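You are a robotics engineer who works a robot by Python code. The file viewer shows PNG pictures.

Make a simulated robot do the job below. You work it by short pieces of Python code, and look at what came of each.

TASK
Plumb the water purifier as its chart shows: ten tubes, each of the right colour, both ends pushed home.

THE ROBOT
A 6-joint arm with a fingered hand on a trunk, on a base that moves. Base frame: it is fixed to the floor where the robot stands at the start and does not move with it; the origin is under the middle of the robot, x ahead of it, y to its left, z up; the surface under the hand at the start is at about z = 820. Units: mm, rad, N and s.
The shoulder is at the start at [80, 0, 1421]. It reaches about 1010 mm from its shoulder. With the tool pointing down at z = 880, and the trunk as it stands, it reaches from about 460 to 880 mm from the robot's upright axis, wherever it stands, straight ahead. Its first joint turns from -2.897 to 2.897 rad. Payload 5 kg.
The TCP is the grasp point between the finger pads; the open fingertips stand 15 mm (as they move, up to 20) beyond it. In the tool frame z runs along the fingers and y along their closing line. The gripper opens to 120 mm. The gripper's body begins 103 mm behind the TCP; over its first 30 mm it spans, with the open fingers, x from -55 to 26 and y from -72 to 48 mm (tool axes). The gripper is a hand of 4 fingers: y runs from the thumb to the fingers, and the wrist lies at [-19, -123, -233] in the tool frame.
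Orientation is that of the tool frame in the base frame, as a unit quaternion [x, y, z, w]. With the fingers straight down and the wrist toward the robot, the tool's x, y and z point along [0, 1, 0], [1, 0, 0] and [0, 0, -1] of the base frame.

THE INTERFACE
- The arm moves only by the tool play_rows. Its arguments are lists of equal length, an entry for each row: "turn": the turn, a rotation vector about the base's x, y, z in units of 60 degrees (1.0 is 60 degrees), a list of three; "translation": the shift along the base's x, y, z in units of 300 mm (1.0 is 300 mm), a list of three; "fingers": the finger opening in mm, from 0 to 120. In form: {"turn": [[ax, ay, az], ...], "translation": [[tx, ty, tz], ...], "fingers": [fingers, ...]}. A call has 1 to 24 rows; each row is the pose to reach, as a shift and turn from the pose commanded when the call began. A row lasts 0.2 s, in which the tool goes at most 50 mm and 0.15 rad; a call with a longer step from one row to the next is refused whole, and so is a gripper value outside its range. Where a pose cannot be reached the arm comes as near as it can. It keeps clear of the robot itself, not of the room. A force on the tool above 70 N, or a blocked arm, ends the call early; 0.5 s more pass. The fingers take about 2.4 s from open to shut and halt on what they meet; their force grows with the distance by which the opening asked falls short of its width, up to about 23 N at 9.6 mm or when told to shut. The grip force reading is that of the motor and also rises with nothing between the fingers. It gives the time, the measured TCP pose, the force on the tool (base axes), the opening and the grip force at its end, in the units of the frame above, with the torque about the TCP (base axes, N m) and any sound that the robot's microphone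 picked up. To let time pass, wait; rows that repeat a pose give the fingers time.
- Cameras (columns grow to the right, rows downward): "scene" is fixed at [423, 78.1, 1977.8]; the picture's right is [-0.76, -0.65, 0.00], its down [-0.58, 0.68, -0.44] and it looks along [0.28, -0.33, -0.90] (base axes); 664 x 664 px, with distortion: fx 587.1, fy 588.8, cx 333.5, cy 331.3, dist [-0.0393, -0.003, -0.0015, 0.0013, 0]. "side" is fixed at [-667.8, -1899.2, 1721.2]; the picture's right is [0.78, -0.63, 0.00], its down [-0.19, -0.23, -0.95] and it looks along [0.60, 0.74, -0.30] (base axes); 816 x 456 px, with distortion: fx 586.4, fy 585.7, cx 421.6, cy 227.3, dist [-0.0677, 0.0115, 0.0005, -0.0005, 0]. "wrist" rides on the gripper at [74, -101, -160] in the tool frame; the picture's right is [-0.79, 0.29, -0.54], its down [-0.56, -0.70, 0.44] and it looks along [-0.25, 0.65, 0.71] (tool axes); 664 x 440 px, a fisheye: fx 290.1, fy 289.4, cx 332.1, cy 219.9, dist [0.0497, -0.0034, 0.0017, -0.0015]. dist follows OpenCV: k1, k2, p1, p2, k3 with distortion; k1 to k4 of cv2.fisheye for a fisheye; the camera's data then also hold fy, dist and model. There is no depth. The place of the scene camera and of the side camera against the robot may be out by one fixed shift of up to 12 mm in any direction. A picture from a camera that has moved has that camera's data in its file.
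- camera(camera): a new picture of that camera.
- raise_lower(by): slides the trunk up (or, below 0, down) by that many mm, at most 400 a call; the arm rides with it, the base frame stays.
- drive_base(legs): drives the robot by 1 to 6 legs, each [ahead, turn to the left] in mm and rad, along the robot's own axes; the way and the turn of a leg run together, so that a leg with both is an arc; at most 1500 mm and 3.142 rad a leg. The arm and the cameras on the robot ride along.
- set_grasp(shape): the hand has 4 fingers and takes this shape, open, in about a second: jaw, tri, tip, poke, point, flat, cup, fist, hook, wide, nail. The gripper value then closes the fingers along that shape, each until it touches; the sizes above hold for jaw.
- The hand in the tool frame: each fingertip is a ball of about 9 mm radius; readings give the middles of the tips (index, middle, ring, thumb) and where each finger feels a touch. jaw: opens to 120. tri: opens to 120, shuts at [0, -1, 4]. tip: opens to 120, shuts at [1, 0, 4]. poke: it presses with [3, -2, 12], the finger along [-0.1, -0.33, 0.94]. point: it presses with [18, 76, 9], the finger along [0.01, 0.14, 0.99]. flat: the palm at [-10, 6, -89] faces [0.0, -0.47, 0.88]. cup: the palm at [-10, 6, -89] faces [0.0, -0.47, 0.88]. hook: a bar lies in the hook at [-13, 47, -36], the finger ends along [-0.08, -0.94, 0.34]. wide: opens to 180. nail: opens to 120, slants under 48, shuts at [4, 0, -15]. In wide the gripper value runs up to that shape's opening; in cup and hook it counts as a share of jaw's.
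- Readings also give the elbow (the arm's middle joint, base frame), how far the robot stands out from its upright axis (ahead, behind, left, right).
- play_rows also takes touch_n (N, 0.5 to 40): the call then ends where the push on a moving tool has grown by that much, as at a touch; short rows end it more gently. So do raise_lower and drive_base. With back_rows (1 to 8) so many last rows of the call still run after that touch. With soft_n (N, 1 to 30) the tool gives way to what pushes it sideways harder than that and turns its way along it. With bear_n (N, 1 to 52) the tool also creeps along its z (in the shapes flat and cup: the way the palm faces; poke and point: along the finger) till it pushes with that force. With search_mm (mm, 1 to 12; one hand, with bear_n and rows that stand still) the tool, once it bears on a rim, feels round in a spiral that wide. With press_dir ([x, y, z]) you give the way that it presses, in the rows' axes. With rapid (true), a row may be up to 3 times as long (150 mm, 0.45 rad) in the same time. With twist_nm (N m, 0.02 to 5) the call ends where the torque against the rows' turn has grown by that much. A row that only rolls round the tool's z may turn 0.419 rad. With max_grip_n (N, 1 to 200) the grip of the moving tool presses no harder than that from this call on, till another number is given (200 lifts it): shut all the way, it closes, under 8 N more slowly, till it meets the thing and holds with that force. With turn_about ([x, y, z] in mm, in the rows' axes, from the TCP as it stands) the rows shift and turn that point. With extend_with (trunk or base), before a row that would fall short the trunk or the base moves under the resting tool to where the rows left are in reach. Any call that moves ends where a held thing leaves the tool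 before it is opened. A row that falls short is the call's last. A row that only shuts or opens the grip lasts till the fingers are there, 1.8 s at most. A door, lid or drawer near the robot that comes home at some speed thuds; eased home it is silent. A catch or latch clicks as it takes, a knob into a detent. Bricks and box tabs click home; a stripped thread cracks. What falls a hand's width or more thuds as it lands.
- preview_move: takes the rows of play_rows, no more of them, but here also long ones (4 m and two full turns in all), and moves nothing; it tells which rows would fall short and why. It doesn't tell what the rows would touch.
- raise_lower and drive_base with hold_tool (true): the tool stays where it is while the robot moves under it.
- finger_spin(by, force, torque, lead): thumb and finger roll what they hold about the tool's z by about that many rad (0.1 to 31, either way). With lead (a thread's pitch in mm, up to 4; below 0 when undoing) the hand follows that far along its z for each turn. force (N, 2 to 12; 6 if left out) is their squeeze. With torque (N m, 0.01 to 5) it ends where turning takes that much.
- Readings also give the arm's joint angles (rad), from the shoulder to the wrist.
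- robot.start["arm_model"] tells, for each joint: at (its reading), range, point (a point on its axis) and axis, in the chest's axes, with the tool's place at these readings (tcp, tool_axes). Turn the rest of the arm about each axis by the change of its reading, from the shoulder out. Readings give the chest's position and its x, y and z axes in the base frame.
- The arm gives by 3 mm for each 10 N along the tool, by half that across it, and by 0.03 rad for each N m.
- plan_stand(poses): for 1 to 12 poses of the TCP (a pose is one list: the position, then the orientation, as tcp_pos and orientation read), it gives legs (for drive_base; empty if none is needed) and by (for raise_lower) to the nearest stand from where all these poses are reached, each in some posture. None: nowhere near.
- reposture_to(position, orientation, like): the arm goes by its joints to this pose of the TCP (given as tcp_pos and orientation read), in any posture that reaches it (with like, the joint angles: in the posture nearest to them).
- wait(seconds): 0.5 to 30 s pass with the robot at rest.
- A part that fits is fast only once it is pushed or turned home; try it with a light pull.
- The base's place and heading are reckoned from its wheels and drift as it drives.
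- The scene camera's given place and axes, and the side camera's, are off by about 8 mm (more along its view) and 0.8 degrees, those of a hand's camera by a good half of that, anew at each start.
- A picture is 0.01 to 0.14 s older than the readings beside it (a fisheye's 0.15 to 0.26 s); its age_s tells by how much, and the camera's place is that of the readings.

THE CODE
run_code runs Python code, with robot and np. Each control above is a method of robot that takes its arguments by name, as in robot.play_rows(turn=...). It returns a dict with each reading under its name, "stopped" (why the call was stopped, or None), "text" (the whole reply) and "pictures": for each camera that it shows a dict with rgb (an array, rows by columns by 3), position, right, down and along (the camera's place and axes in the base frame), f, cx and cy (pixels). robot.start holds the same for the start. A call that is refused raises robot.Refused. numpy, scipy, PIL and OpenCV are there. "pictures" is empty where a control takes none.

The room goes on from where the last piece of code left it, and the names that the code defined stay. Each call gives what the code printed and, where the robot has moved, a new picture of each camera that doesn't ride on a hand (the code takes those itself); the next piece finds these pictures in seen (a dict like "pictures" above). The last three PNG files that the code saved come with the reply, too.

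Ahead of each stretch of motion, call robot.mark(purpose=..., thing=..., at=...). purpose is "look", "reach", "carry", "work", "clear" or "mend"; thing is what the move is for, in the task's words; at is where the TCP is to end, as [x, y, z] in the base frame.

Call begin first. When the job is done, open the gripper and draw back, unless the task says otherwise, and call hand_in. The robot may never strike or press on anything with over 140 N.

Request:
begin()

```text
The code runs in /workdir/runs/start0.
time: 0.0
tcp_pos: [570.9, -430.4, 977.5]
orientation: [0.706, 0.708, 0.0, 0.0]
wrist_force: [0.1, 0.4, 0.8]
ft_torque: [-0.01, -0.01, 0.01]
finger_gap: 119.5
grasp_force: 0.0
shape: jaw
fingertips: [[8.0, 68.3, 4.3], [-13.1, 68.6, 4.8], [-35.5, 68.6, -0.7], [0.2, -68.5, 2.1]]
joint angles: [0.885, 0.583, 0.0, 1.424, 0.483, -1.562, -0.778]
elbow: [240.0, -197.1, 1102.5]
trunk travel left (down, up): [-700.0, 140.0]
robot x, y, heading: [5.1, -2.0, 0.003]
stands out: [662.0, 296.0, 338.0, 505.0]
chest position: [-0.3, -0.5, 1420.5]
chest axes: [[1.0, 0.0, -0.0001], [0.0, 1.0, 0.0002], [0.0001, -0.0002, 1.0]]
at 0 s; pictures: scene, side
```

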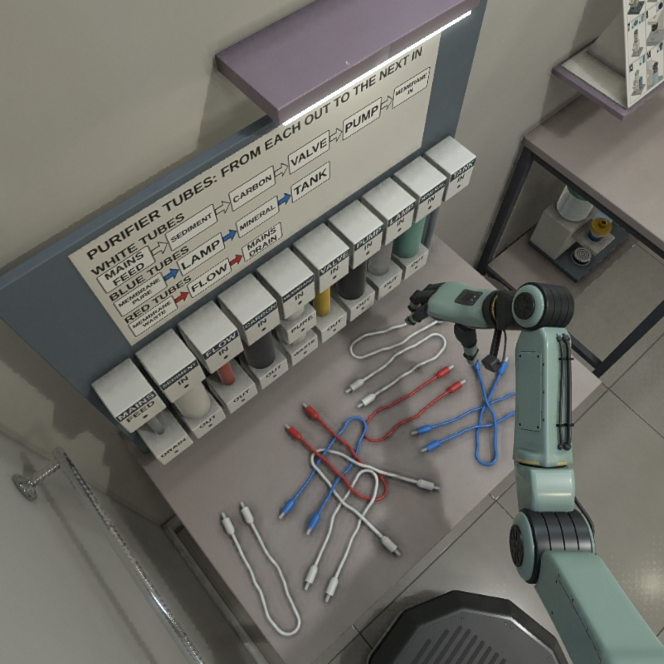

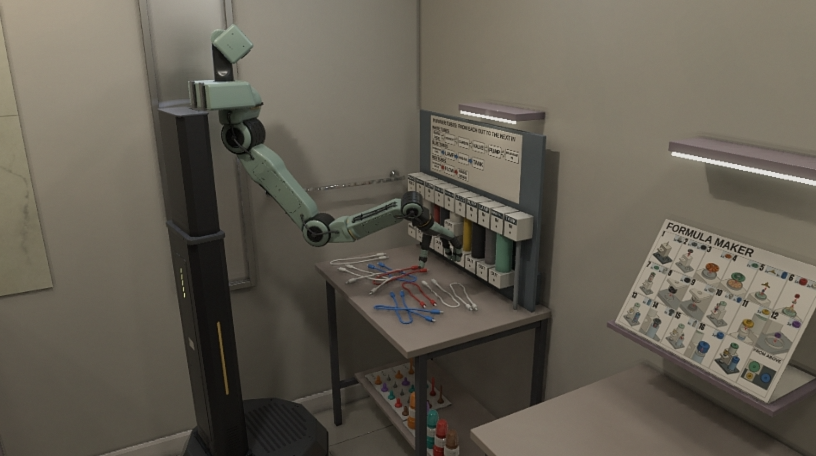

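```python
import numpy as np, cv2, os, json
from PIL import Image
print(robot.start.keys())
for k,v in robot.start.items():
    if k not in ('pictures','text'): print(k, v)
for c,p in robot.start['pictures'].items():
    print(c, {k:v for k,v in p.items() if k!='rgb'})
w=robot.camera(camera='wrist')
print(w.keys()); print(w['text'])
pw=w['pictures']['wrist']
print({k:v for k,v in pw.items() if k!='rgb'})
def up(rgb,box,s,name):
    x0,y0,x1,y1=box
    im=cv2.resize(rgb[y0:y1,x0:x1],None,fx=s,fy=s,interpolation=cv2.INTER_CUBIC)
    Image.fromarray(im).save(name)
sc=robot.start['pictures']['scene']['rgb']
up(sc,(60,30,490,480),3,'a.png')
up(sc,(200,290,540,650),4,'b.png')
up(pw['rgb'],(0,0,664,440),2,'c.png')
print(os.getcwd(), os.listdir('.'))
```

```text
dict_keys(['stopped', 'text', 'time', 'tcp_pos', 'orientation', 'wrist_force', 'ft_torque', 'finger_gap', 'grasp_force', 'shape', 'fingertips', 'joint angles', 'elbow', 'trunk travel left (down, up)', 'robot x, y, heading', 'stands out', 'chest position', 'chest axes', 'pictures', 'arm_model'])
stopped None
time 0.0
tcp_pos [570.9, -430.4, 977.5]
orientation [0.706, 0.708, 0.0, 0.0]
wrist_force [0.1, 0.4, 0.8]
ft_torque [-0.01, -0.01, 0.01]
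finger_gap 119.5
grasp_force 0.0
shape jaw
fingertips [[8.0, 68.3, 4.3], [-13.1, 68.6, 4.8], [-35.5, 68.6, -0.7], [0.2, -68.5, 2.1]]
joint angles [0.885, 0.583, 0.0, 1.424, 0.483, -1.562, -0.778]
elbow [240.0, -197.1, 1102.5]
trunk travel left (down, up) [-700.0, 140.0]
robot x, y, heading [5.1, -2.0, 0.003]
stands out [662.0, 296.0, 338.0, 505.0]
chest position [-0.3, -0.5, 1420.5]
chest axes [[1.0, 0.0, -0.0001], [0.0, 1.0, 0.0002], [0.0001, -0.0002, 1.0]]
arm_model {'at': [0.88541, 0.58259, 0.0, 1.42384, 0.48433, -1.56259, -0.77807], 'range': [[-2.86234, 2.86234], [-1.15192, 2.16421], [0.0, 0.0], [0.03491, 2.56563], [-2.86234, 2.86234], [-2.00713, 2.00713], [-3.00197, 3.00197]], 'point': [[79.9, 0.2, 105.1], [79.9, 0.2, 0.1], [122.4, -51.8, -101.9], [242.2, -198.3, -318.5], [314.9, -287.3, -307.7], [447.5, -449.5, -210.1], [489.6, -449.5, -266.0]], 'axis': [[0.0001, -0.0002, -1.0], [-0.7742, -0.6329, 0.0], [0.0, 0.0, 0.0], [-0.7742, -0.6329, 0.0], [0.5737, -0.7018, 0.4222], [-0.5608, -0.7123, -0.422], [0.6016, -0.0004, -0.7988]], 'slides': [False, False, False, False, False, False, False], 'tcp': [570.4, -430.1, -443.1], 'tool_axes': [[0.0002, 1.0, -0.0003], [1.0, -0.0002, -0.0002], [-0.0002, -0.0003, -1.0]]}
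scene {'position': array([ 423. ,   78.1, 1977.8]), 'right': array([-0.7597, -0.6503,  0.    ]), 'down': array([-0.5846,  0.683 , -0.4379]), 'along': array([ 0.2848, -0.3327, -0.899 ]), 'f': 587.1, 'cx': 333.5, 'cy': 331.3, 'fy': 588.8, 'dist': array([-0.0393, -0.003 , -0.0015,  0.0013,  0.    ]), 'model': 'radial', 'age_s': 0.1}
wrist {'position': array([ 469.3, -356.4, 1138.3]), 'right': array([ 0.2882, -0.7885,  0.5434]), 'down': array([-0.7007, -0.5604, -0.4414]), 'along': array([ 0.6526, -0.2536, -0.714 ]), 'f': 290.1, 'cx': 332.1, 'cy': 219.9, 'fy': 289.4, 'dist': array([ 0.0497, -0.0034,  0.0017, -0.0015]), 'model': 'fisheye', 'age_s': 0.183}
side {'position': array([ -667.8, -1899.2,  1721.2]), 'right': array([ 0.7799, -0.6259,  0.    ]), 'down': array([-0.1883, -0.2346, -0.9537]), 'along': array([ 0.5969,  0.7438, -0.3008]), 'f': 586.4, 'cx': 421.6, 'cy': 227.3, 'fy': 585.7, 'dist': array([-0.0677,  0.0115,  0.0005, -0.0005,  0.    ]), 'model': 'radial', 'age_s': 0.108}
dict_keys(['stopped', 'text', 'taken', 'pictures'])
taken
{'position': array([ 469.3, -356.4, 1138.3]), 'right': array([ 0.2882, -0.7885,  0.5434]), 'down': array([-0.7007, -0.5604, -0.4414]), 'along': array([ 0.6526, -0.2536, -0.714 ]), 'f': 290.1, 'cx': 332.1, 'cy': 219.9, 'fy': 289.4, 'dist': array([ 0.0497, -0.0034,  0.0017, -0.0015]), 'model': 'fisheye', 'age_s': 0.183}
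/workdir/runs/start0 ['now.json', '.link', '.new', 'a.png', '.mark', 'c.png', '.shown', 'printed.txt', 'pics', 'b.png']
at 0 s; pictures: a.png, b.png, c.png
```

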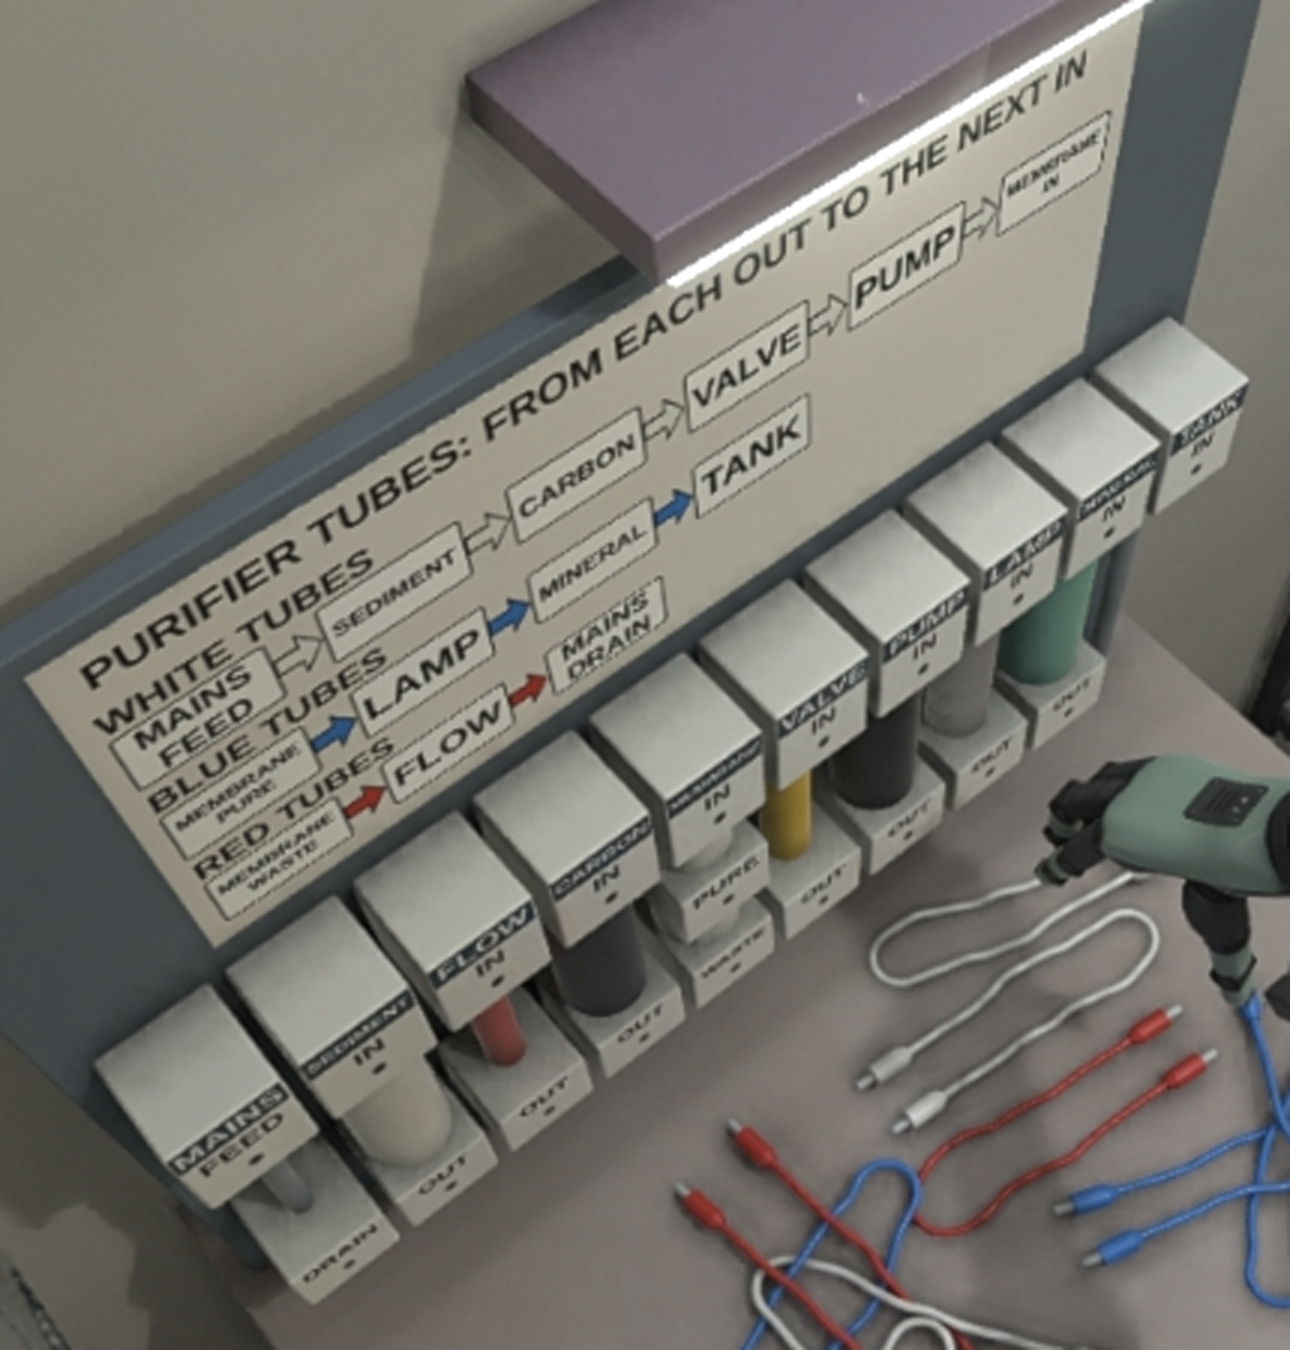

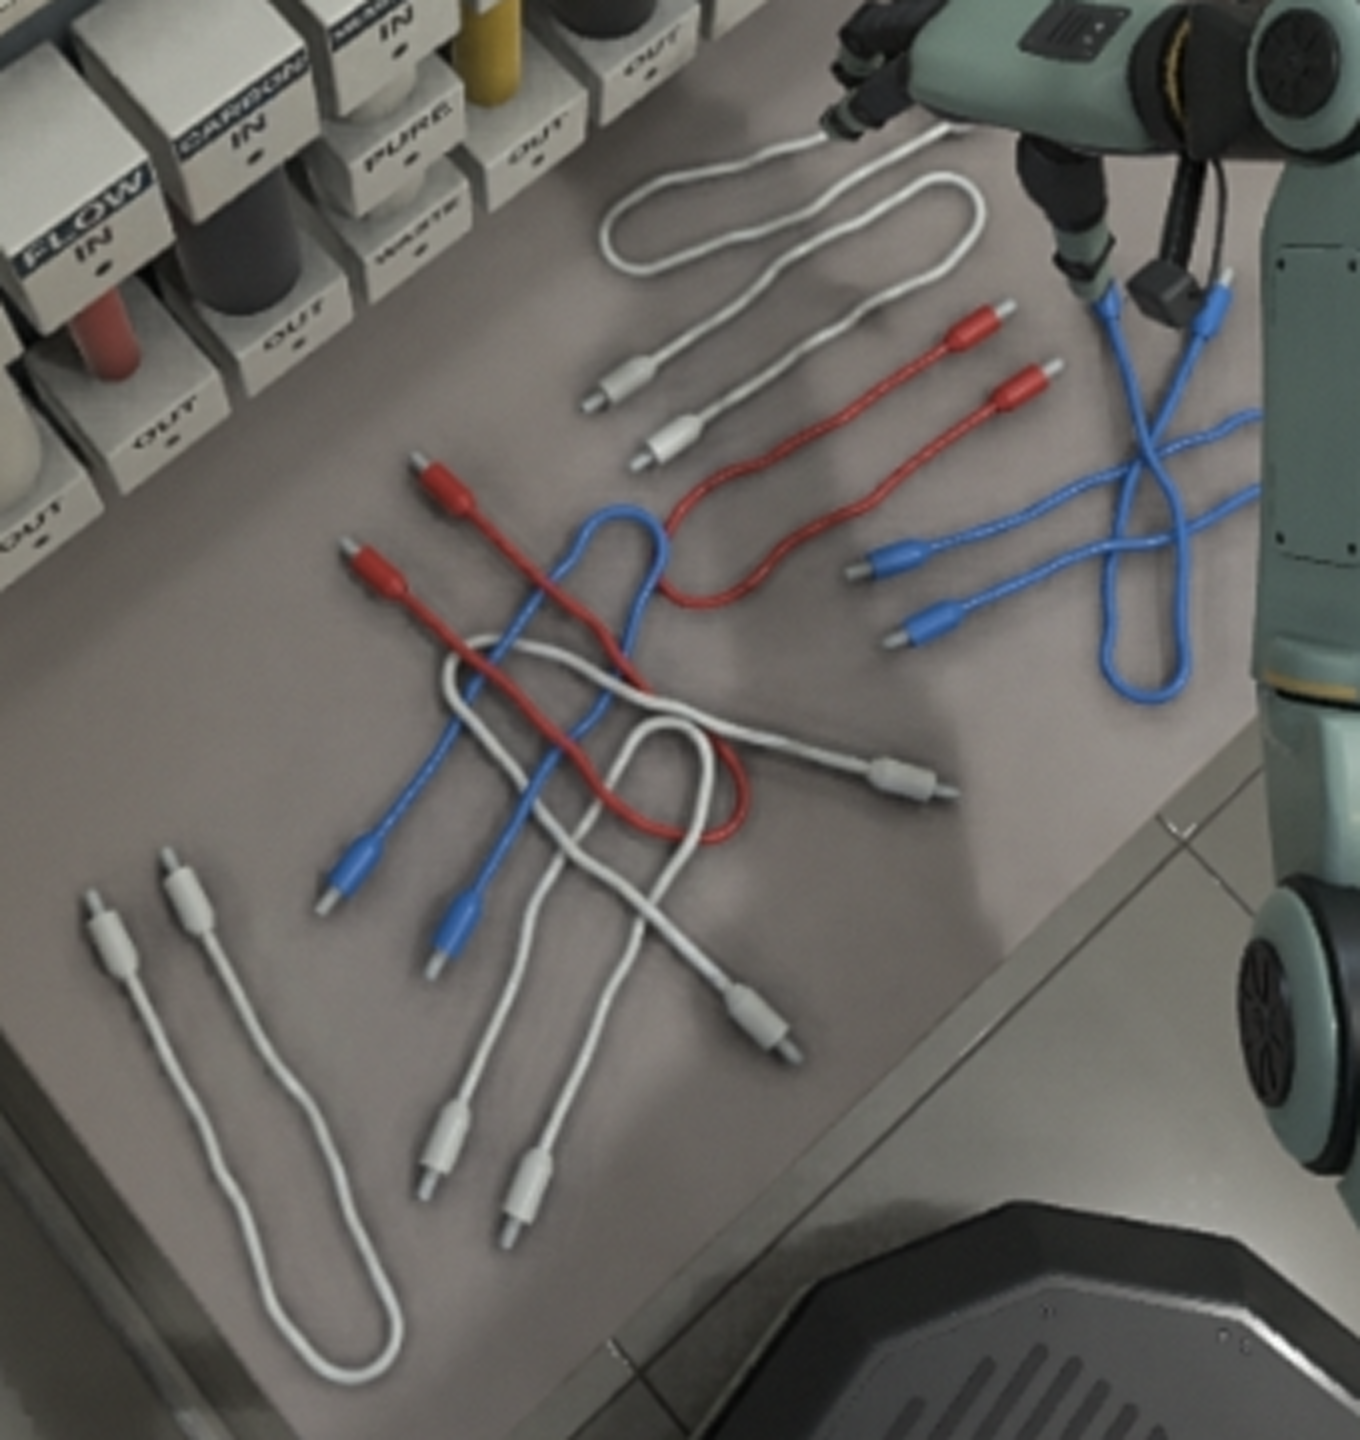

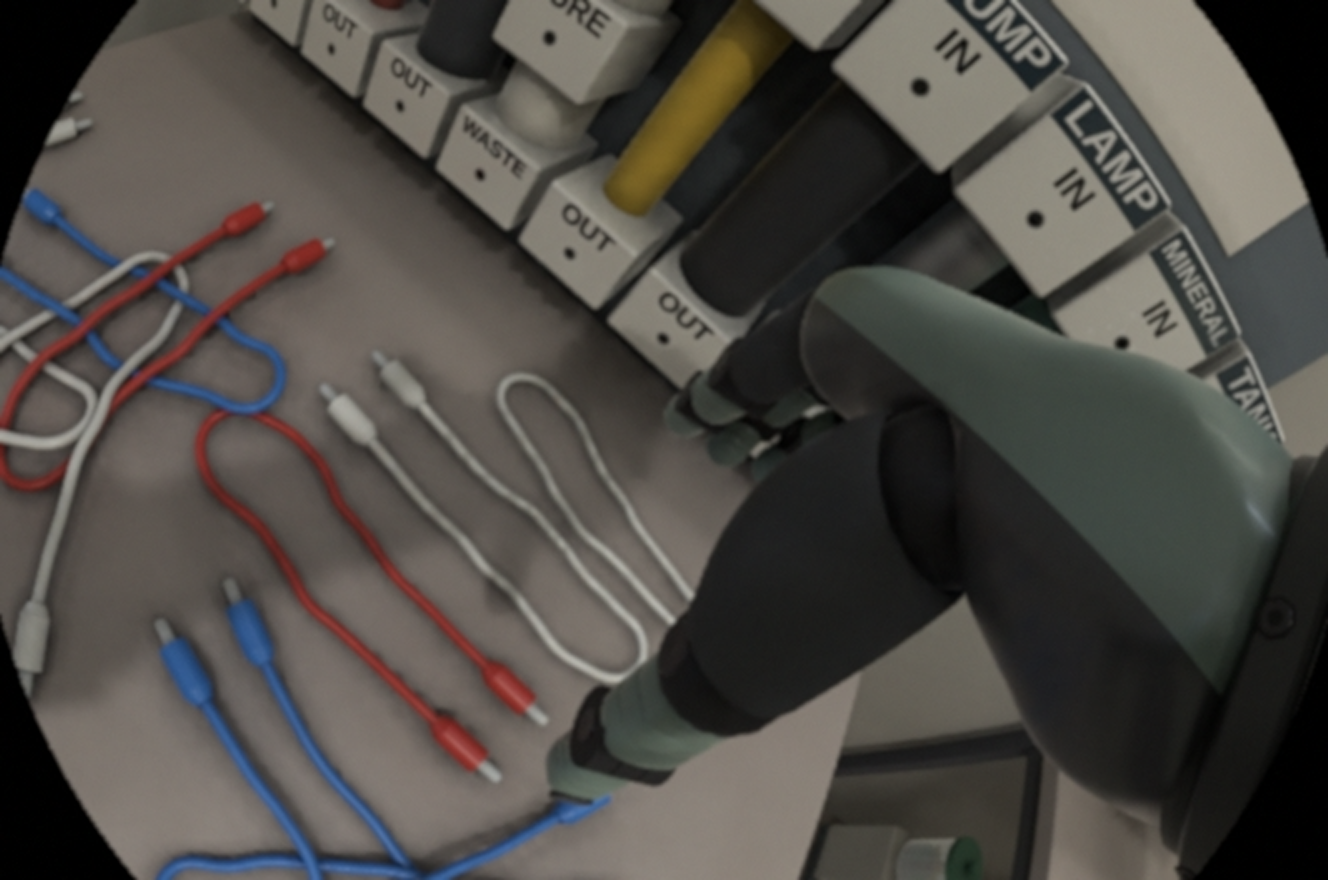

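```python
from scipy.spatial.transform import Rotation as Rot
from scipy.optimize import least_squares
np.set_printoptions(precision=2,suppress=True,linewidth=160)
def Kof(p): return np.array([[p['f'],0,p['cx']],[0,p['fy'],p['cy']],[0,0,1.]])
def Rc(p):
    M=np.array([p['right'],p['down'],p['along']],float)
    u,s,vt=np.linalg.svd(M); return u@vt
def proj(p,X):
    X=np.atleast_2d(np.array(X,float)); C=(X-p['position'])@Rc(p).T
    if p['model']=='fisheye':
        r=np.hypot(C[:,0],C[:,1])+1e-12; th=np.arctan2(r,C[:,2]); k=p['dist']
        td=th*(1+k[0]*th**2+k[1]*th**4+k[2]*th**6+k[3]*th**8)
        return np.c_[p['f']*td*C[:,0]/r+p['cx'],p['fy']*td*C[:,1]/r+p['cy']]
    x=C[:,0]/C[:,2]; y=C[:,1]/C[:,2]; k1,k2,p1,p2,k3=p['dist']; r2=x*x+y*y
    d=1+k1*r2+k2*r2*r2+k3*r2**3
    return np.c_[p['f']*(x*d+2*p1*x*y+p2*(r2+2*x*x))+p['cx'],p['fy']*(y*d+p1*(r2+2*y*y)+2*p2*x*y)+p['cy']]
def ray(p,uv):
    uv=np.atleast_2d(np.array(uv,float))
    if p['model']=='fisheye':
        x=(uv[:,0]-p['cx'])/p['f']; y=(uv[:,1]-p['cy'])/p['fy']; td=np.hypot(x,y)+1e-12; th=td.copy(); k=p['dist']
        for i in range(20):
            f=th*(1+k[0]*th**2+k[1]*th**4+k[2]*th**6+k[3]*th**8)-td
            th-=f/(1+3*k[0]*th**2+5*k[1]*th**4+7*k[2]*th**6+9*k[3]*th**8)
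        d=np.c_[np.sin(th)*x/td,np.sin(th)*y/td,np.cos(th)]
    else:
        n=cv2.undistortPoints(uv.reshape(-1,1,2),Kof(p),np.array(p['dist'],float)).reshape(-1,2)
        d=np.c_[n,np.ones(len(n))]; d/=np.linalg.norm(d,axis=1)[:,None]
    return d@Rc(p)
def onz(p,uv,z):
    d=ray(p,uv); return p['position']+d*((z-p['position'][2])/d[:,2])[:,None]
def onplane(p,uv,P0,n):
    d=ray(p,uv); return p['position']+d*(((np.array(P0)-p['position'])@n)/(d@n))[:,None]
def tri(obs):
    A=np.zeros((3,3));b=np.zeros(3)
    for p,uv in obs:
        d=ray(p,uv)[0]; M=np.eye(3)-np.outer(d,d); A+=M; b+=M@p['position']
    X=np.linalg.solve(A,b)
    return X,[np.round(proj(p,X)[0]-uv,1) for p,uv in obs]
def blob(rgb,uv,r=4):
    g=rgb.astype(float).mean(2); u,v=np.round(uv).astype(int)
    for it in range(2):
        w=g[v-r:v+r+1,u-r:u+r+1]; 
        bg=np.percentile(w,70); m=np.clip(bg-w-0.35*(bg-w.min()),0,None)
        yy,xx=np.mgrid[-r:r+1,-r:r+1]; m=m*(xx**2+yy**2<=r*r)
        c=np.array([u+(m*xx).sum()/m.sum(),v+(m*yy).sum()/m.sum()]); u,v=np.round(c).astype(int)
    return c
S0=robot.start['pictures']['scene']; D0=robot.start['pictures']['side']; W0=pw
def a2s(x,y): return np.array([60+(x+.5)/3-.5,30+(y+.5)/3-.5])
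hs={'MAINS_T':(256,1160),'SED_T':(379,1068),'FLOW_T':(497,981),'CARB_T':(611,897),'MEM_T':(720,817),'VALVE_T':(824,742),'PUMP_T':(923,669),'LAMP_T':(1018,599),'MIN_T':(1109,532),'TANK_T':(1197,469),
'MAINS_B':(350,1267),'SED_B':(452,1187),'FLOW_B':(550,1111),'CARB_B':(644,1038),'MEM_B':(735,968),'VALVE_B':(824,900),'PUMP_B':(908,834),'LAMP_B':(990,771),'MIN_B':(1069,710),'MEM_M':(728,898)}
hS={k:blob(S0['rgb'],a2s(*v),2) for k,v in hs.items()}
hw={'FLOW_B':(330,47),'CARB_B':(400,106),'MEM_B':(480,174),'VALVE_B':(570,253),'PUMP_B':(663,338),'MEM_M':(549,38),'PUMP_T':(920,87),'LAMP_T':(1035,219),'MIN_T':(1122,343)}
hW={k:blob(W0['rgb'],(np.array(v)+.5)/2-.5,4) for k,v in hw.items()}
for k in hW: print(k,hS[k],hW[k],*tri([(S0,hS[k]),(W0,hW[k])]))
up(D0['rgb'],(300,90,570,370),5,'a.png')
```

```text
FLOW_B [242.82 399.65] [165.18  24.13] [800.43 -94.25 907.53] [array([-0.1, -0.4]), array([-0.6,  0.1])]
CARB_B [274.16 375.51] [199.54  52.69] [ 789.99 -171.23  905.14] [array([-0. , -0.9]), array([-1.2,  0.2])]
MEM_B [304.72 351.96] [239.54  86.91] [ 779.12 -249.42  903.02] [array([ 0.1, -1.3]), array([-1.9,  0.2])]
VALVE_B [334.08 329.51] [284.32 126.26] [ 768.09 -328.19  900.72] [array([ 0.4, -1.9]), array([-3.1,  0. ])]
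PUMP_B [362.37 307.92] [331.15 168.93] [ 756.05 -407.45  899.25] [array([ 1.2, -2.6]), array([-4.5, -0.7])]
MEM_M [302.26 329.24] [274.27  18.51] [ 778.17 -249.16 1008.8 ] [array([ 0.3, -1.6]), array([-2.8,  0. ])]
PUMP_T [367.13 252.75] [459.67  43.14] [ 751.8  -404.98 1112.6 ] [array([ 3. , -3.2]), array([-8., -3.])]
LAMP_T [399.14 229.14] [517.15 109.29] [ 737.58 -482.1  1112.72] [array([ 4.1, -2.7]), array([-8.1, -4.8])]
MIN_T [429.22 207.2 ] [560.55 171.21] [ 722.73 -556.4  1113.41] [array([ 5.3, -1.9]), array([-7.5, -6.6])]
at 0 s; pictures: a.png
```

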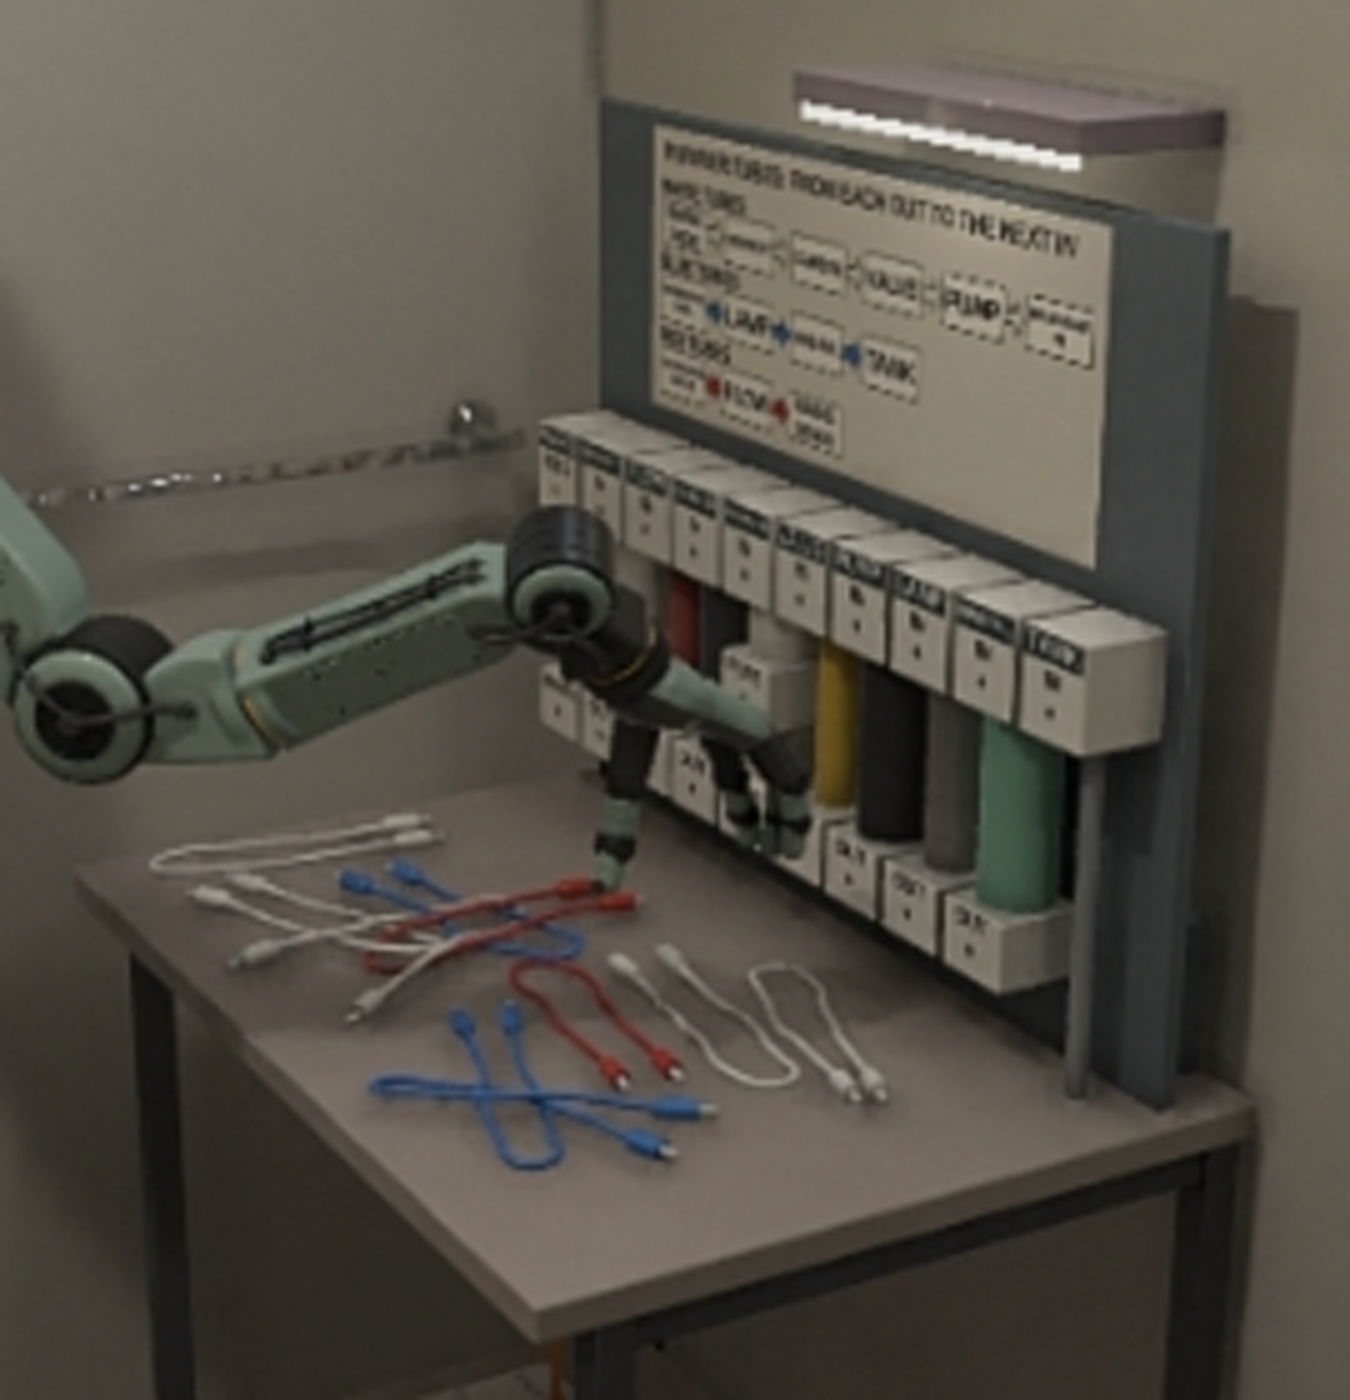

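```python
def crop(rgb,box,s,name=None,grid=0,marks=None,gain=1.0):
    x0,y0,x1,y1=[int(v) for v in box]
    H,W=rgb.shape[:2]
    pad=200
    big=cv2.copyMakeBorder(rgb,pad,pad,pad,pad,cv2.BORDER_CONSTANT)
    im=cv2.resize(big[y0+pad:y1+pad,x0+pad:x1+pad],None,fx=s,fy=s,interpolation=cv2.INTER_CUBIC)
    im=np.clip(im.astype(float)*gain,0,255).astype(np.uint8).copy()
    f=lambda u,v:(int(round((u-x0+.5)*s-.5)),int(round((v-y0+.5)*s-.5)))
    if grid:
        for u in range((x0//grid+1)*grid,x1,grid):
            a=f(u,y0)[0]; cv2.line(im,(a,0),(a,8),(255,255,0),1); cv2.putText(im,str(u),(a-12,20),0,0.4,(255,255,0),1)
        for v in range((y0//grid+1)*grid,y1,grid):
            a=f(x0,v)[1]; cv2.line(im,(0,a),(8,a),(255,255,0),1); cv2.putText(im,str(v),(10,a+4),0,0.4,(255,255,0),1)
    if marks is not None:
        for m in marks:
            c=m[2] if len(m)>2 else (0,255,0)
            cv2.drawMarker(im,f(m[0],m[1]),c,cv2.MARKER_CROSS,9,1)
    if name: Image.fromarray(im).save(name)
    return im
crop(D0['rgb'],(400,165,540,300),9,'a.png',grid=10,gain=1.4)
crop(D0['rgb'],(320,240,490,335),8,'b.png',grid=10,gain=1.5)
crop(S0['rgb'],(330,270,530,480),6,'c.png',grid=10,gain=1.2)
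```

```text
at 0 s; pictures: a.png, b.png, c.png
```

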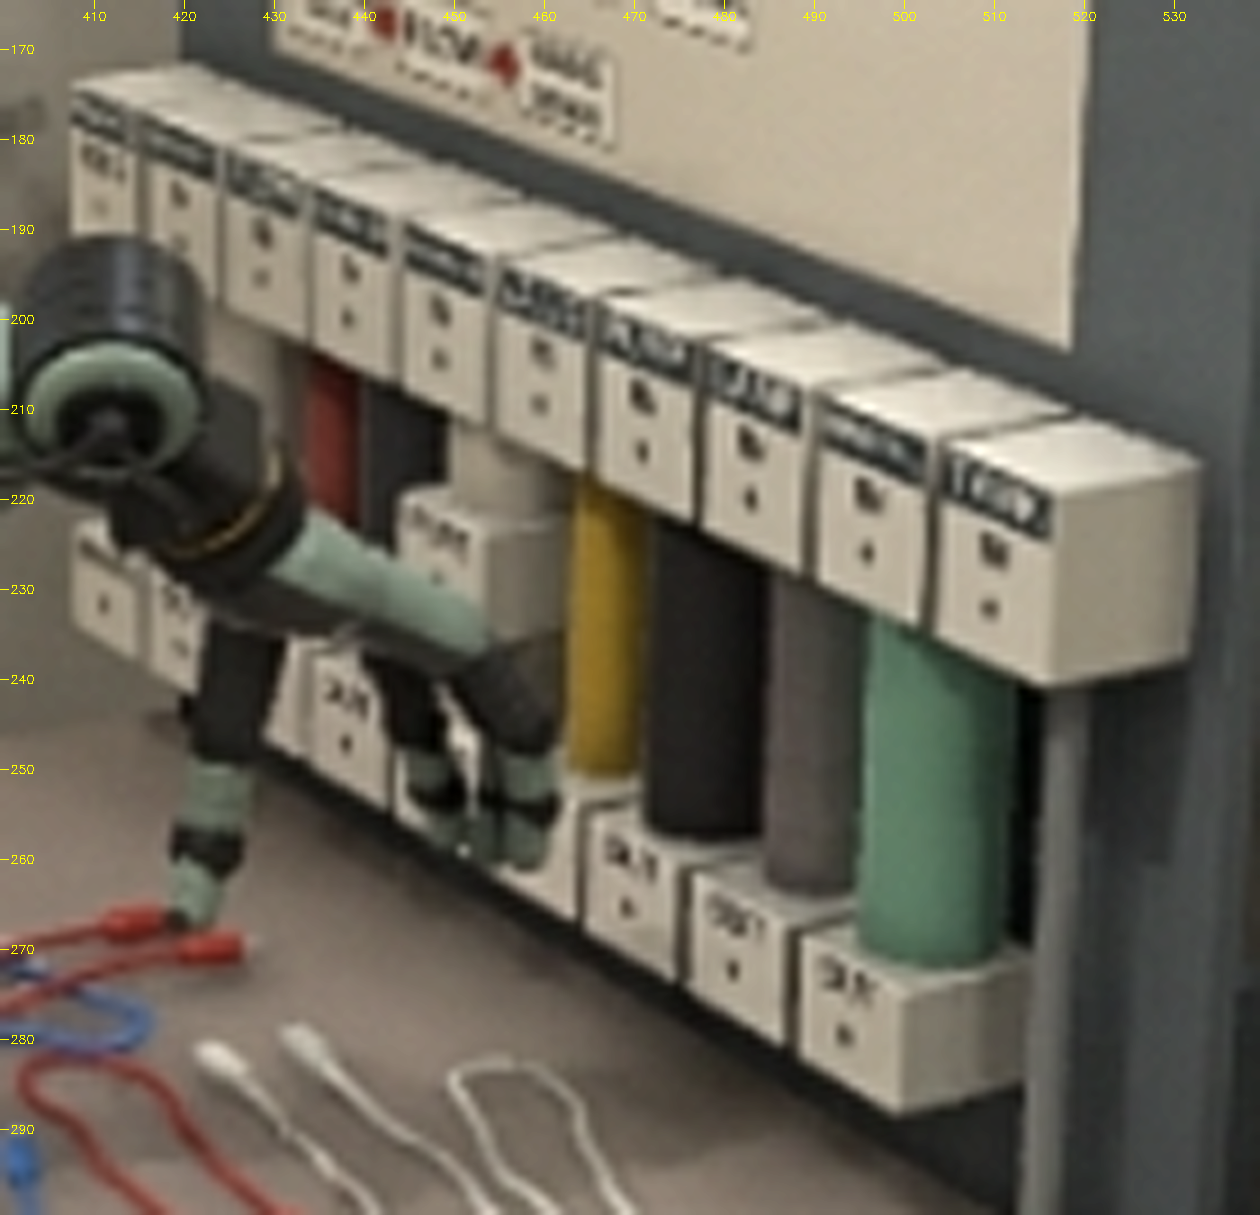

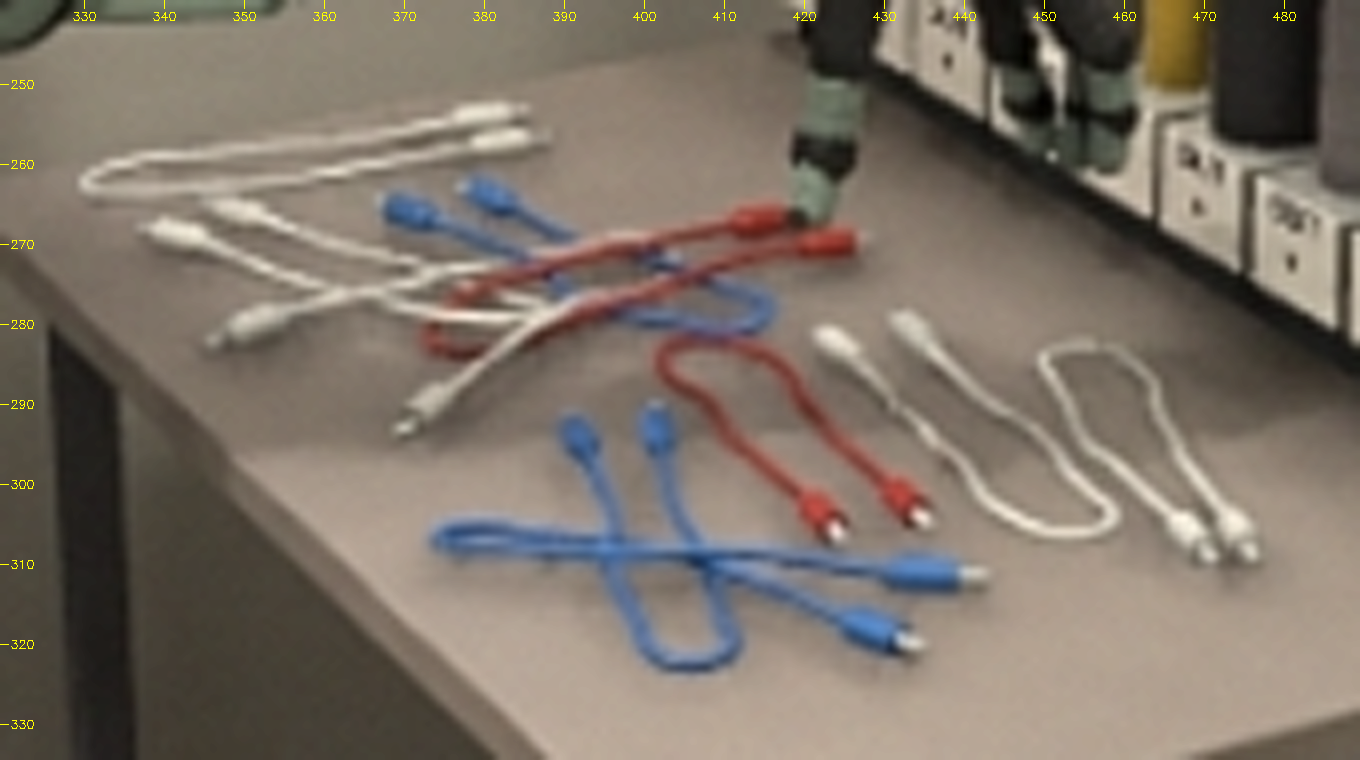

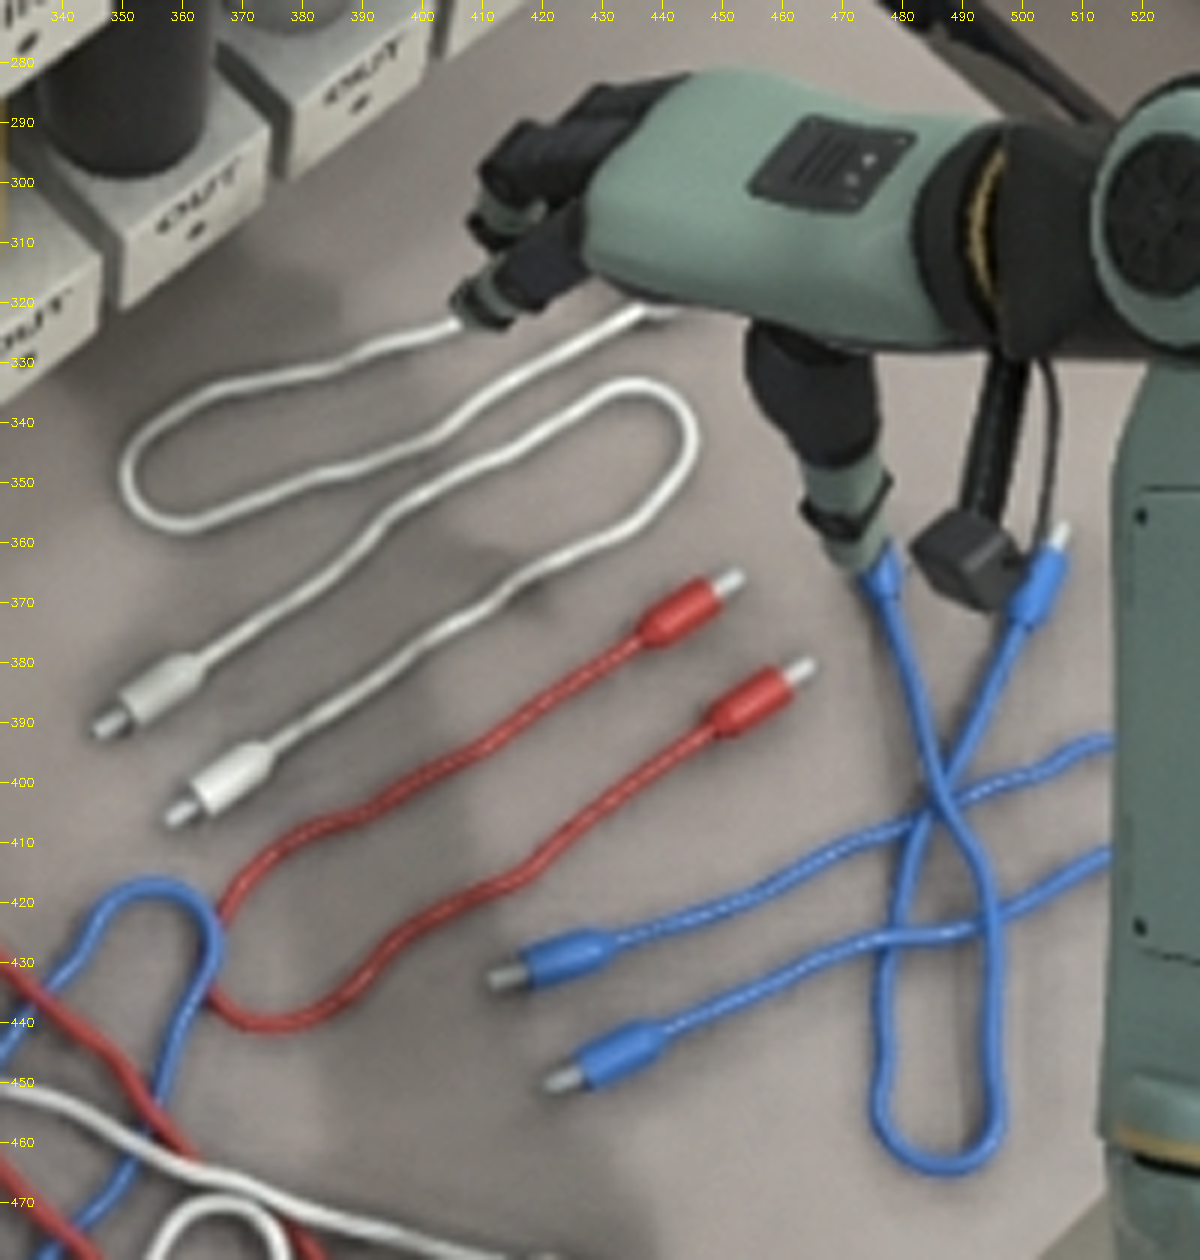

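```python
MODS=['MAINS','SED','FLOW','CARB','MEM','VALVE','PUMP','LAMP','MIN','TANK']
def c2p(x,y,x0,y0,s): return np.array([x0+(x+.5)/s-.5,y0+(y+.5)/s-.5])
hd={'FLOW_T':(262,276),'CARB_T':(348,317),'MEM_T':(440,360),'VALVE_T':(540,405),'PUMP_T':(642,451),'LAMP_T':(751,499),'MIN_T':(867,552),'TANK_T':(990,607),'MAINS_B':(104,604),'CARB_B':(346,743),'PUMP_B':(628,907),'LAMP_B':(733,969),'MIN_B':(845,1035)}
hD={k:blob(D0['rgb'],c2p(*v,400,165,9),2) for k,v in hd.items()}
# plug body centres
ex={'R1a':dict(S=c2p(682,613,330,270,6),D=c2p(903,498,320,240,8),W=c2p(510,688,0,0,2)),
    'R1b':dict(S=c2p(752,703,330,270,6),D=c2p(822,512,320,240,8),W=c2p(460,743,0,0,2)),
    'B1a':dict(S=c2p(566,958,330,270,6),D=c2p(657,426,320,240,8),W=c2p(250,630,0,0,2)),
    'B1b':dict(S=c2p(620,1054,330,270,6),D=c2p(578,436,320,240,8),W=c2p(186,672,0,0,2)),
    'W2a':dict(S=c2p(162,689,330,270,6),D=c2p(913,329,320,240,8),W=c2p(402,383,0,0,2)),
    'W2b':dict(S=c2p(233,777,330,270,6),D=c2p(836,341,320,240,8),W=c2p(352,420,0,0,2)),
    'R2a':dict(S=c2p(445,487,200,290,4),D=c2p(828,243,320,240,8),W=c2p(305,256,0,0,2)),
    'R2b':dict(S=c2p(377,571,200,290,4),D=c2p(762,220,320,240,8),W=c2p(244,218,0,0,2)),
    'W5a':dict(S=c2p(190,897,200,290,4),D=c2p(502,140,320,240,8)),
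    'W5b':dict(S=c2p(113,942,200,290,4),D=c2p(484,114,320,240,8)),
    'W3a':dict(S=c2p(903,779,200,290,4),D=c2p(428,402,320,240,8),W=c2p(32,638,0,0,2)),
    'W3b':dict(S=c2p(757,1015,200,290,4),D=c2p(255,322,320,240,8)),
    'W4a':dict(S=c2p(445,1137,200,290,4),D=c2p(240,211,320,240,8)),
    'W4b':dict(S=c2p(528,1184,200,290,4),D=c2p(177,234,320,240,8)),
    'B3a':dict(S=c2p(353,867,200,290,4),D=c2p(491,196,320,240,8)),
    'B3b':dict(S=c2p(456,924,200,290,4),D=c2p(410,211,320,240,8)),
    'B2b':dict(S=c2p(1039,588,330,270,6),D=c2p(872,630,320,240,8)),
}
def adj(p,d):
    q=dict(p); R=Rot.from_rotvec(d[3:6]).as_matrix(); M=Rc(p)@R.T
    q['position']=p['position']+d[:3]; q['right'],q['down'],q['along']=M; return q
def holepos(g,k):
    m,l=k.split('_'); i=MODS.index(m)-4
    yaw=g[2]; t=np.array([np.sin(yaw),-np.cos(yaw),0])
    return np.array([g[0],g[1],{'B':g[4],'M':g[5],'T':g[6]}[l]])+t*g[3]*i
ek=list(ex)
def res(x):
    g=x[:7]; cs={'S':adj(S0,x[7:13]),'D':adj(D0,x[13:19]),'W':adj(W0,x[19:25])}
    r=[]
    for c,h,s in (('S',hS,.3),('D',hD,.3),('W',hW,.3)):
        r.append(((proj(cs[c],[holepos(g,k) for k in h])-np.array(list(h.values())))/s).ravel())
    for i,k in enumerate(ek):
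        X=x[25+3*i:28+3*i]
        for c,uv in ex[k].items(): r.append((proj(cs[c],X)[0]-uv)/(0.6 if c!='W' else 1.))
    r+= [x[7:10]/8,x[10:13]/0.009,x[13:16]/8,x[16:19]/0.009,x[19:22]/3,x[22:25]/0.005]
    return np.concatenate(r)
x0=np.r_[779,-249,-0.14,80,903,1008,1112,np.zeros(18),np.concatenate([onz(S0,ex[k]['S'],828)[0] for k in ek])]
sol=least_squares(res,x0,x_scale='jac'); x=sol.x
print(sol.cost,len(sol.fun)); print(x[:7],x[2]); print(x[7:25].reshape(3,6)*[1,1,1,57.3,57.3,57.3])
cov=np.linalg.inv(sol.jac.T@sol.jac); print(np.sqrt(np.diag(cov))[:7])
for i,k in enumerate(ek): print(k,x[25+3*i:28+3*i])
G=x[:7].copy(); dS=x[7:13].copy(); dD=x[13:19].copy(); dW0=x[19:25].copy()
print(sol.fun[:84])
```

```text
14.270611409278862 188
[ 763.79 -257.71   -0.16   76.61  915.88 1015.53 1115.26] -0.1586874264191964
[[-16.65  -2.28  -4.92  -0.55  -0.47  -0.28]
 [ -3.25   2.69   7.48  -0.48   0.15   0.33]
 [  2.8   -0.06  -0.36  -0.02   0.31   0.  ]]
[3.24 3.06 0.   0.32 3.23 3.03 2.88]
R1a [ 539.43 -436.92  835.5 ]
R1b [ 501.6  -425.39  835.09]
B1a [ 496.75 -310.16  836.6 ]
B1b [ 463.14 -295.34  835.92]
W2a [ 659.64 -296.86  837.65]
W2b [ 620.63 -287.97  837.86]
R2a [ 692.69 -191.33  839.53]
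R2b [ 690.74 -137.01  835.99]
W5a [652.06  38.13 835.67]
W5b [665.42  76.38 835.79]
W3a [ 429.13 -223.83  836.  ]
W3b [415.85 -92.93 836.47]
W4a [490.85  39.84 834.1 ]
W4b [449.21  30.73 834.73]
B3a [603.12 -22.22 834.29]
B3b [547.36 -33.14 843.33]
B2b [ 448.64 -526.62  834.17]
[-0.64  0.41 -0.05 -0.09  1.03 -0.6   0.4  -0.03 -0.81  0.93  0.23 -0.02  0.53 -0.58 -0.47  0.68  0.34 -0.17  0.26 -0.28  0.09 -0.1   0.09  0.05 -0.46  0.23
  0.3  -0.09 -0.08  0.5  -0.13  0.22 -0.23 -0.17 -0.31  0.43  0.48 -0.56  0.14  0.14  0.58  0.41  1.12  0.35  0.76  0.01 -0.39 -0.19 -0.58 -0.35 -0.17  0.14
 -0.46 -0.32  0.04 -0.61 -0.09 -0.1  -0.64 -0.06  0.51  0.16 -0.04 -0.14  0.33  0.11 -0.01 -0.12  0.01 -0.12  0.34  0.11  0.3   0.44  0.16  0.1  -0.02 -0.06
 -0.   -0.28  0.04 -0.23 -0.66  0.04]
at 0 s; pictures: none, as the robot has not moved
```

```python
robot.mark(purpose="reach",thing="first tube's plug",at=[570.9,-430.4,977.5])
r=robot.set_grasp(shape='tip')
print(r['text'])
W1=robot.camera(camera='wrist')['pictures']['wrist']
S1=robot.camera(camera='scene')['pictures']['scene']
D1=robot.camera(camera='side')['pictures']['side']
crop(W1['rgb'],(0,0,664,440),2,'a.png',gain=1.3)
crop(S1['rgb'],(380,250,560,400),6,'b.png',gain=1.3)
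crop(D1['rgb'],(380,180,500,290),8,'c.png',gain=1.6)
```

```text
time: 0.9
tcp_pos: [570.8, -430.4, 977.6]
orientation: [0.706, 0.708, 0.0, 0.0]
wrist_force: [-0.3, -0.1, 0.2]
ft_torque: [0.01, -0.02, -0.04]
finger_gap: 116.0
grasp_force: 0.1
shape: tip
fingertips: [[0.3, 64.3, 5.2], [-12.1, -3.8, -49.9], [-33.5, -7.9, -62.5], [-0.5, -69.2, 2.0]]
joint angles: [0.885, 0.583, 0.0, 1.424, 0.483, -1.562, -0.778]
elbow: [240.0, -197.1, 1102.5]
trunk travel left (down, up): [-700.0, 140.0]
robot x, y, heading: [5.1, -2.0, 0.003]
stands out: [647.0, 296.0, 338.0, 505.0]
chest position: [-0.4, -0.5, 1420.5]
chest axes: [[1.0, 0.0, 0.0], [0.0, 1.0, 0.0002], [0.0, -0.0002, 1.0]]
at 1 s; pictures: scene, side, a.png, b.png, c.png
```

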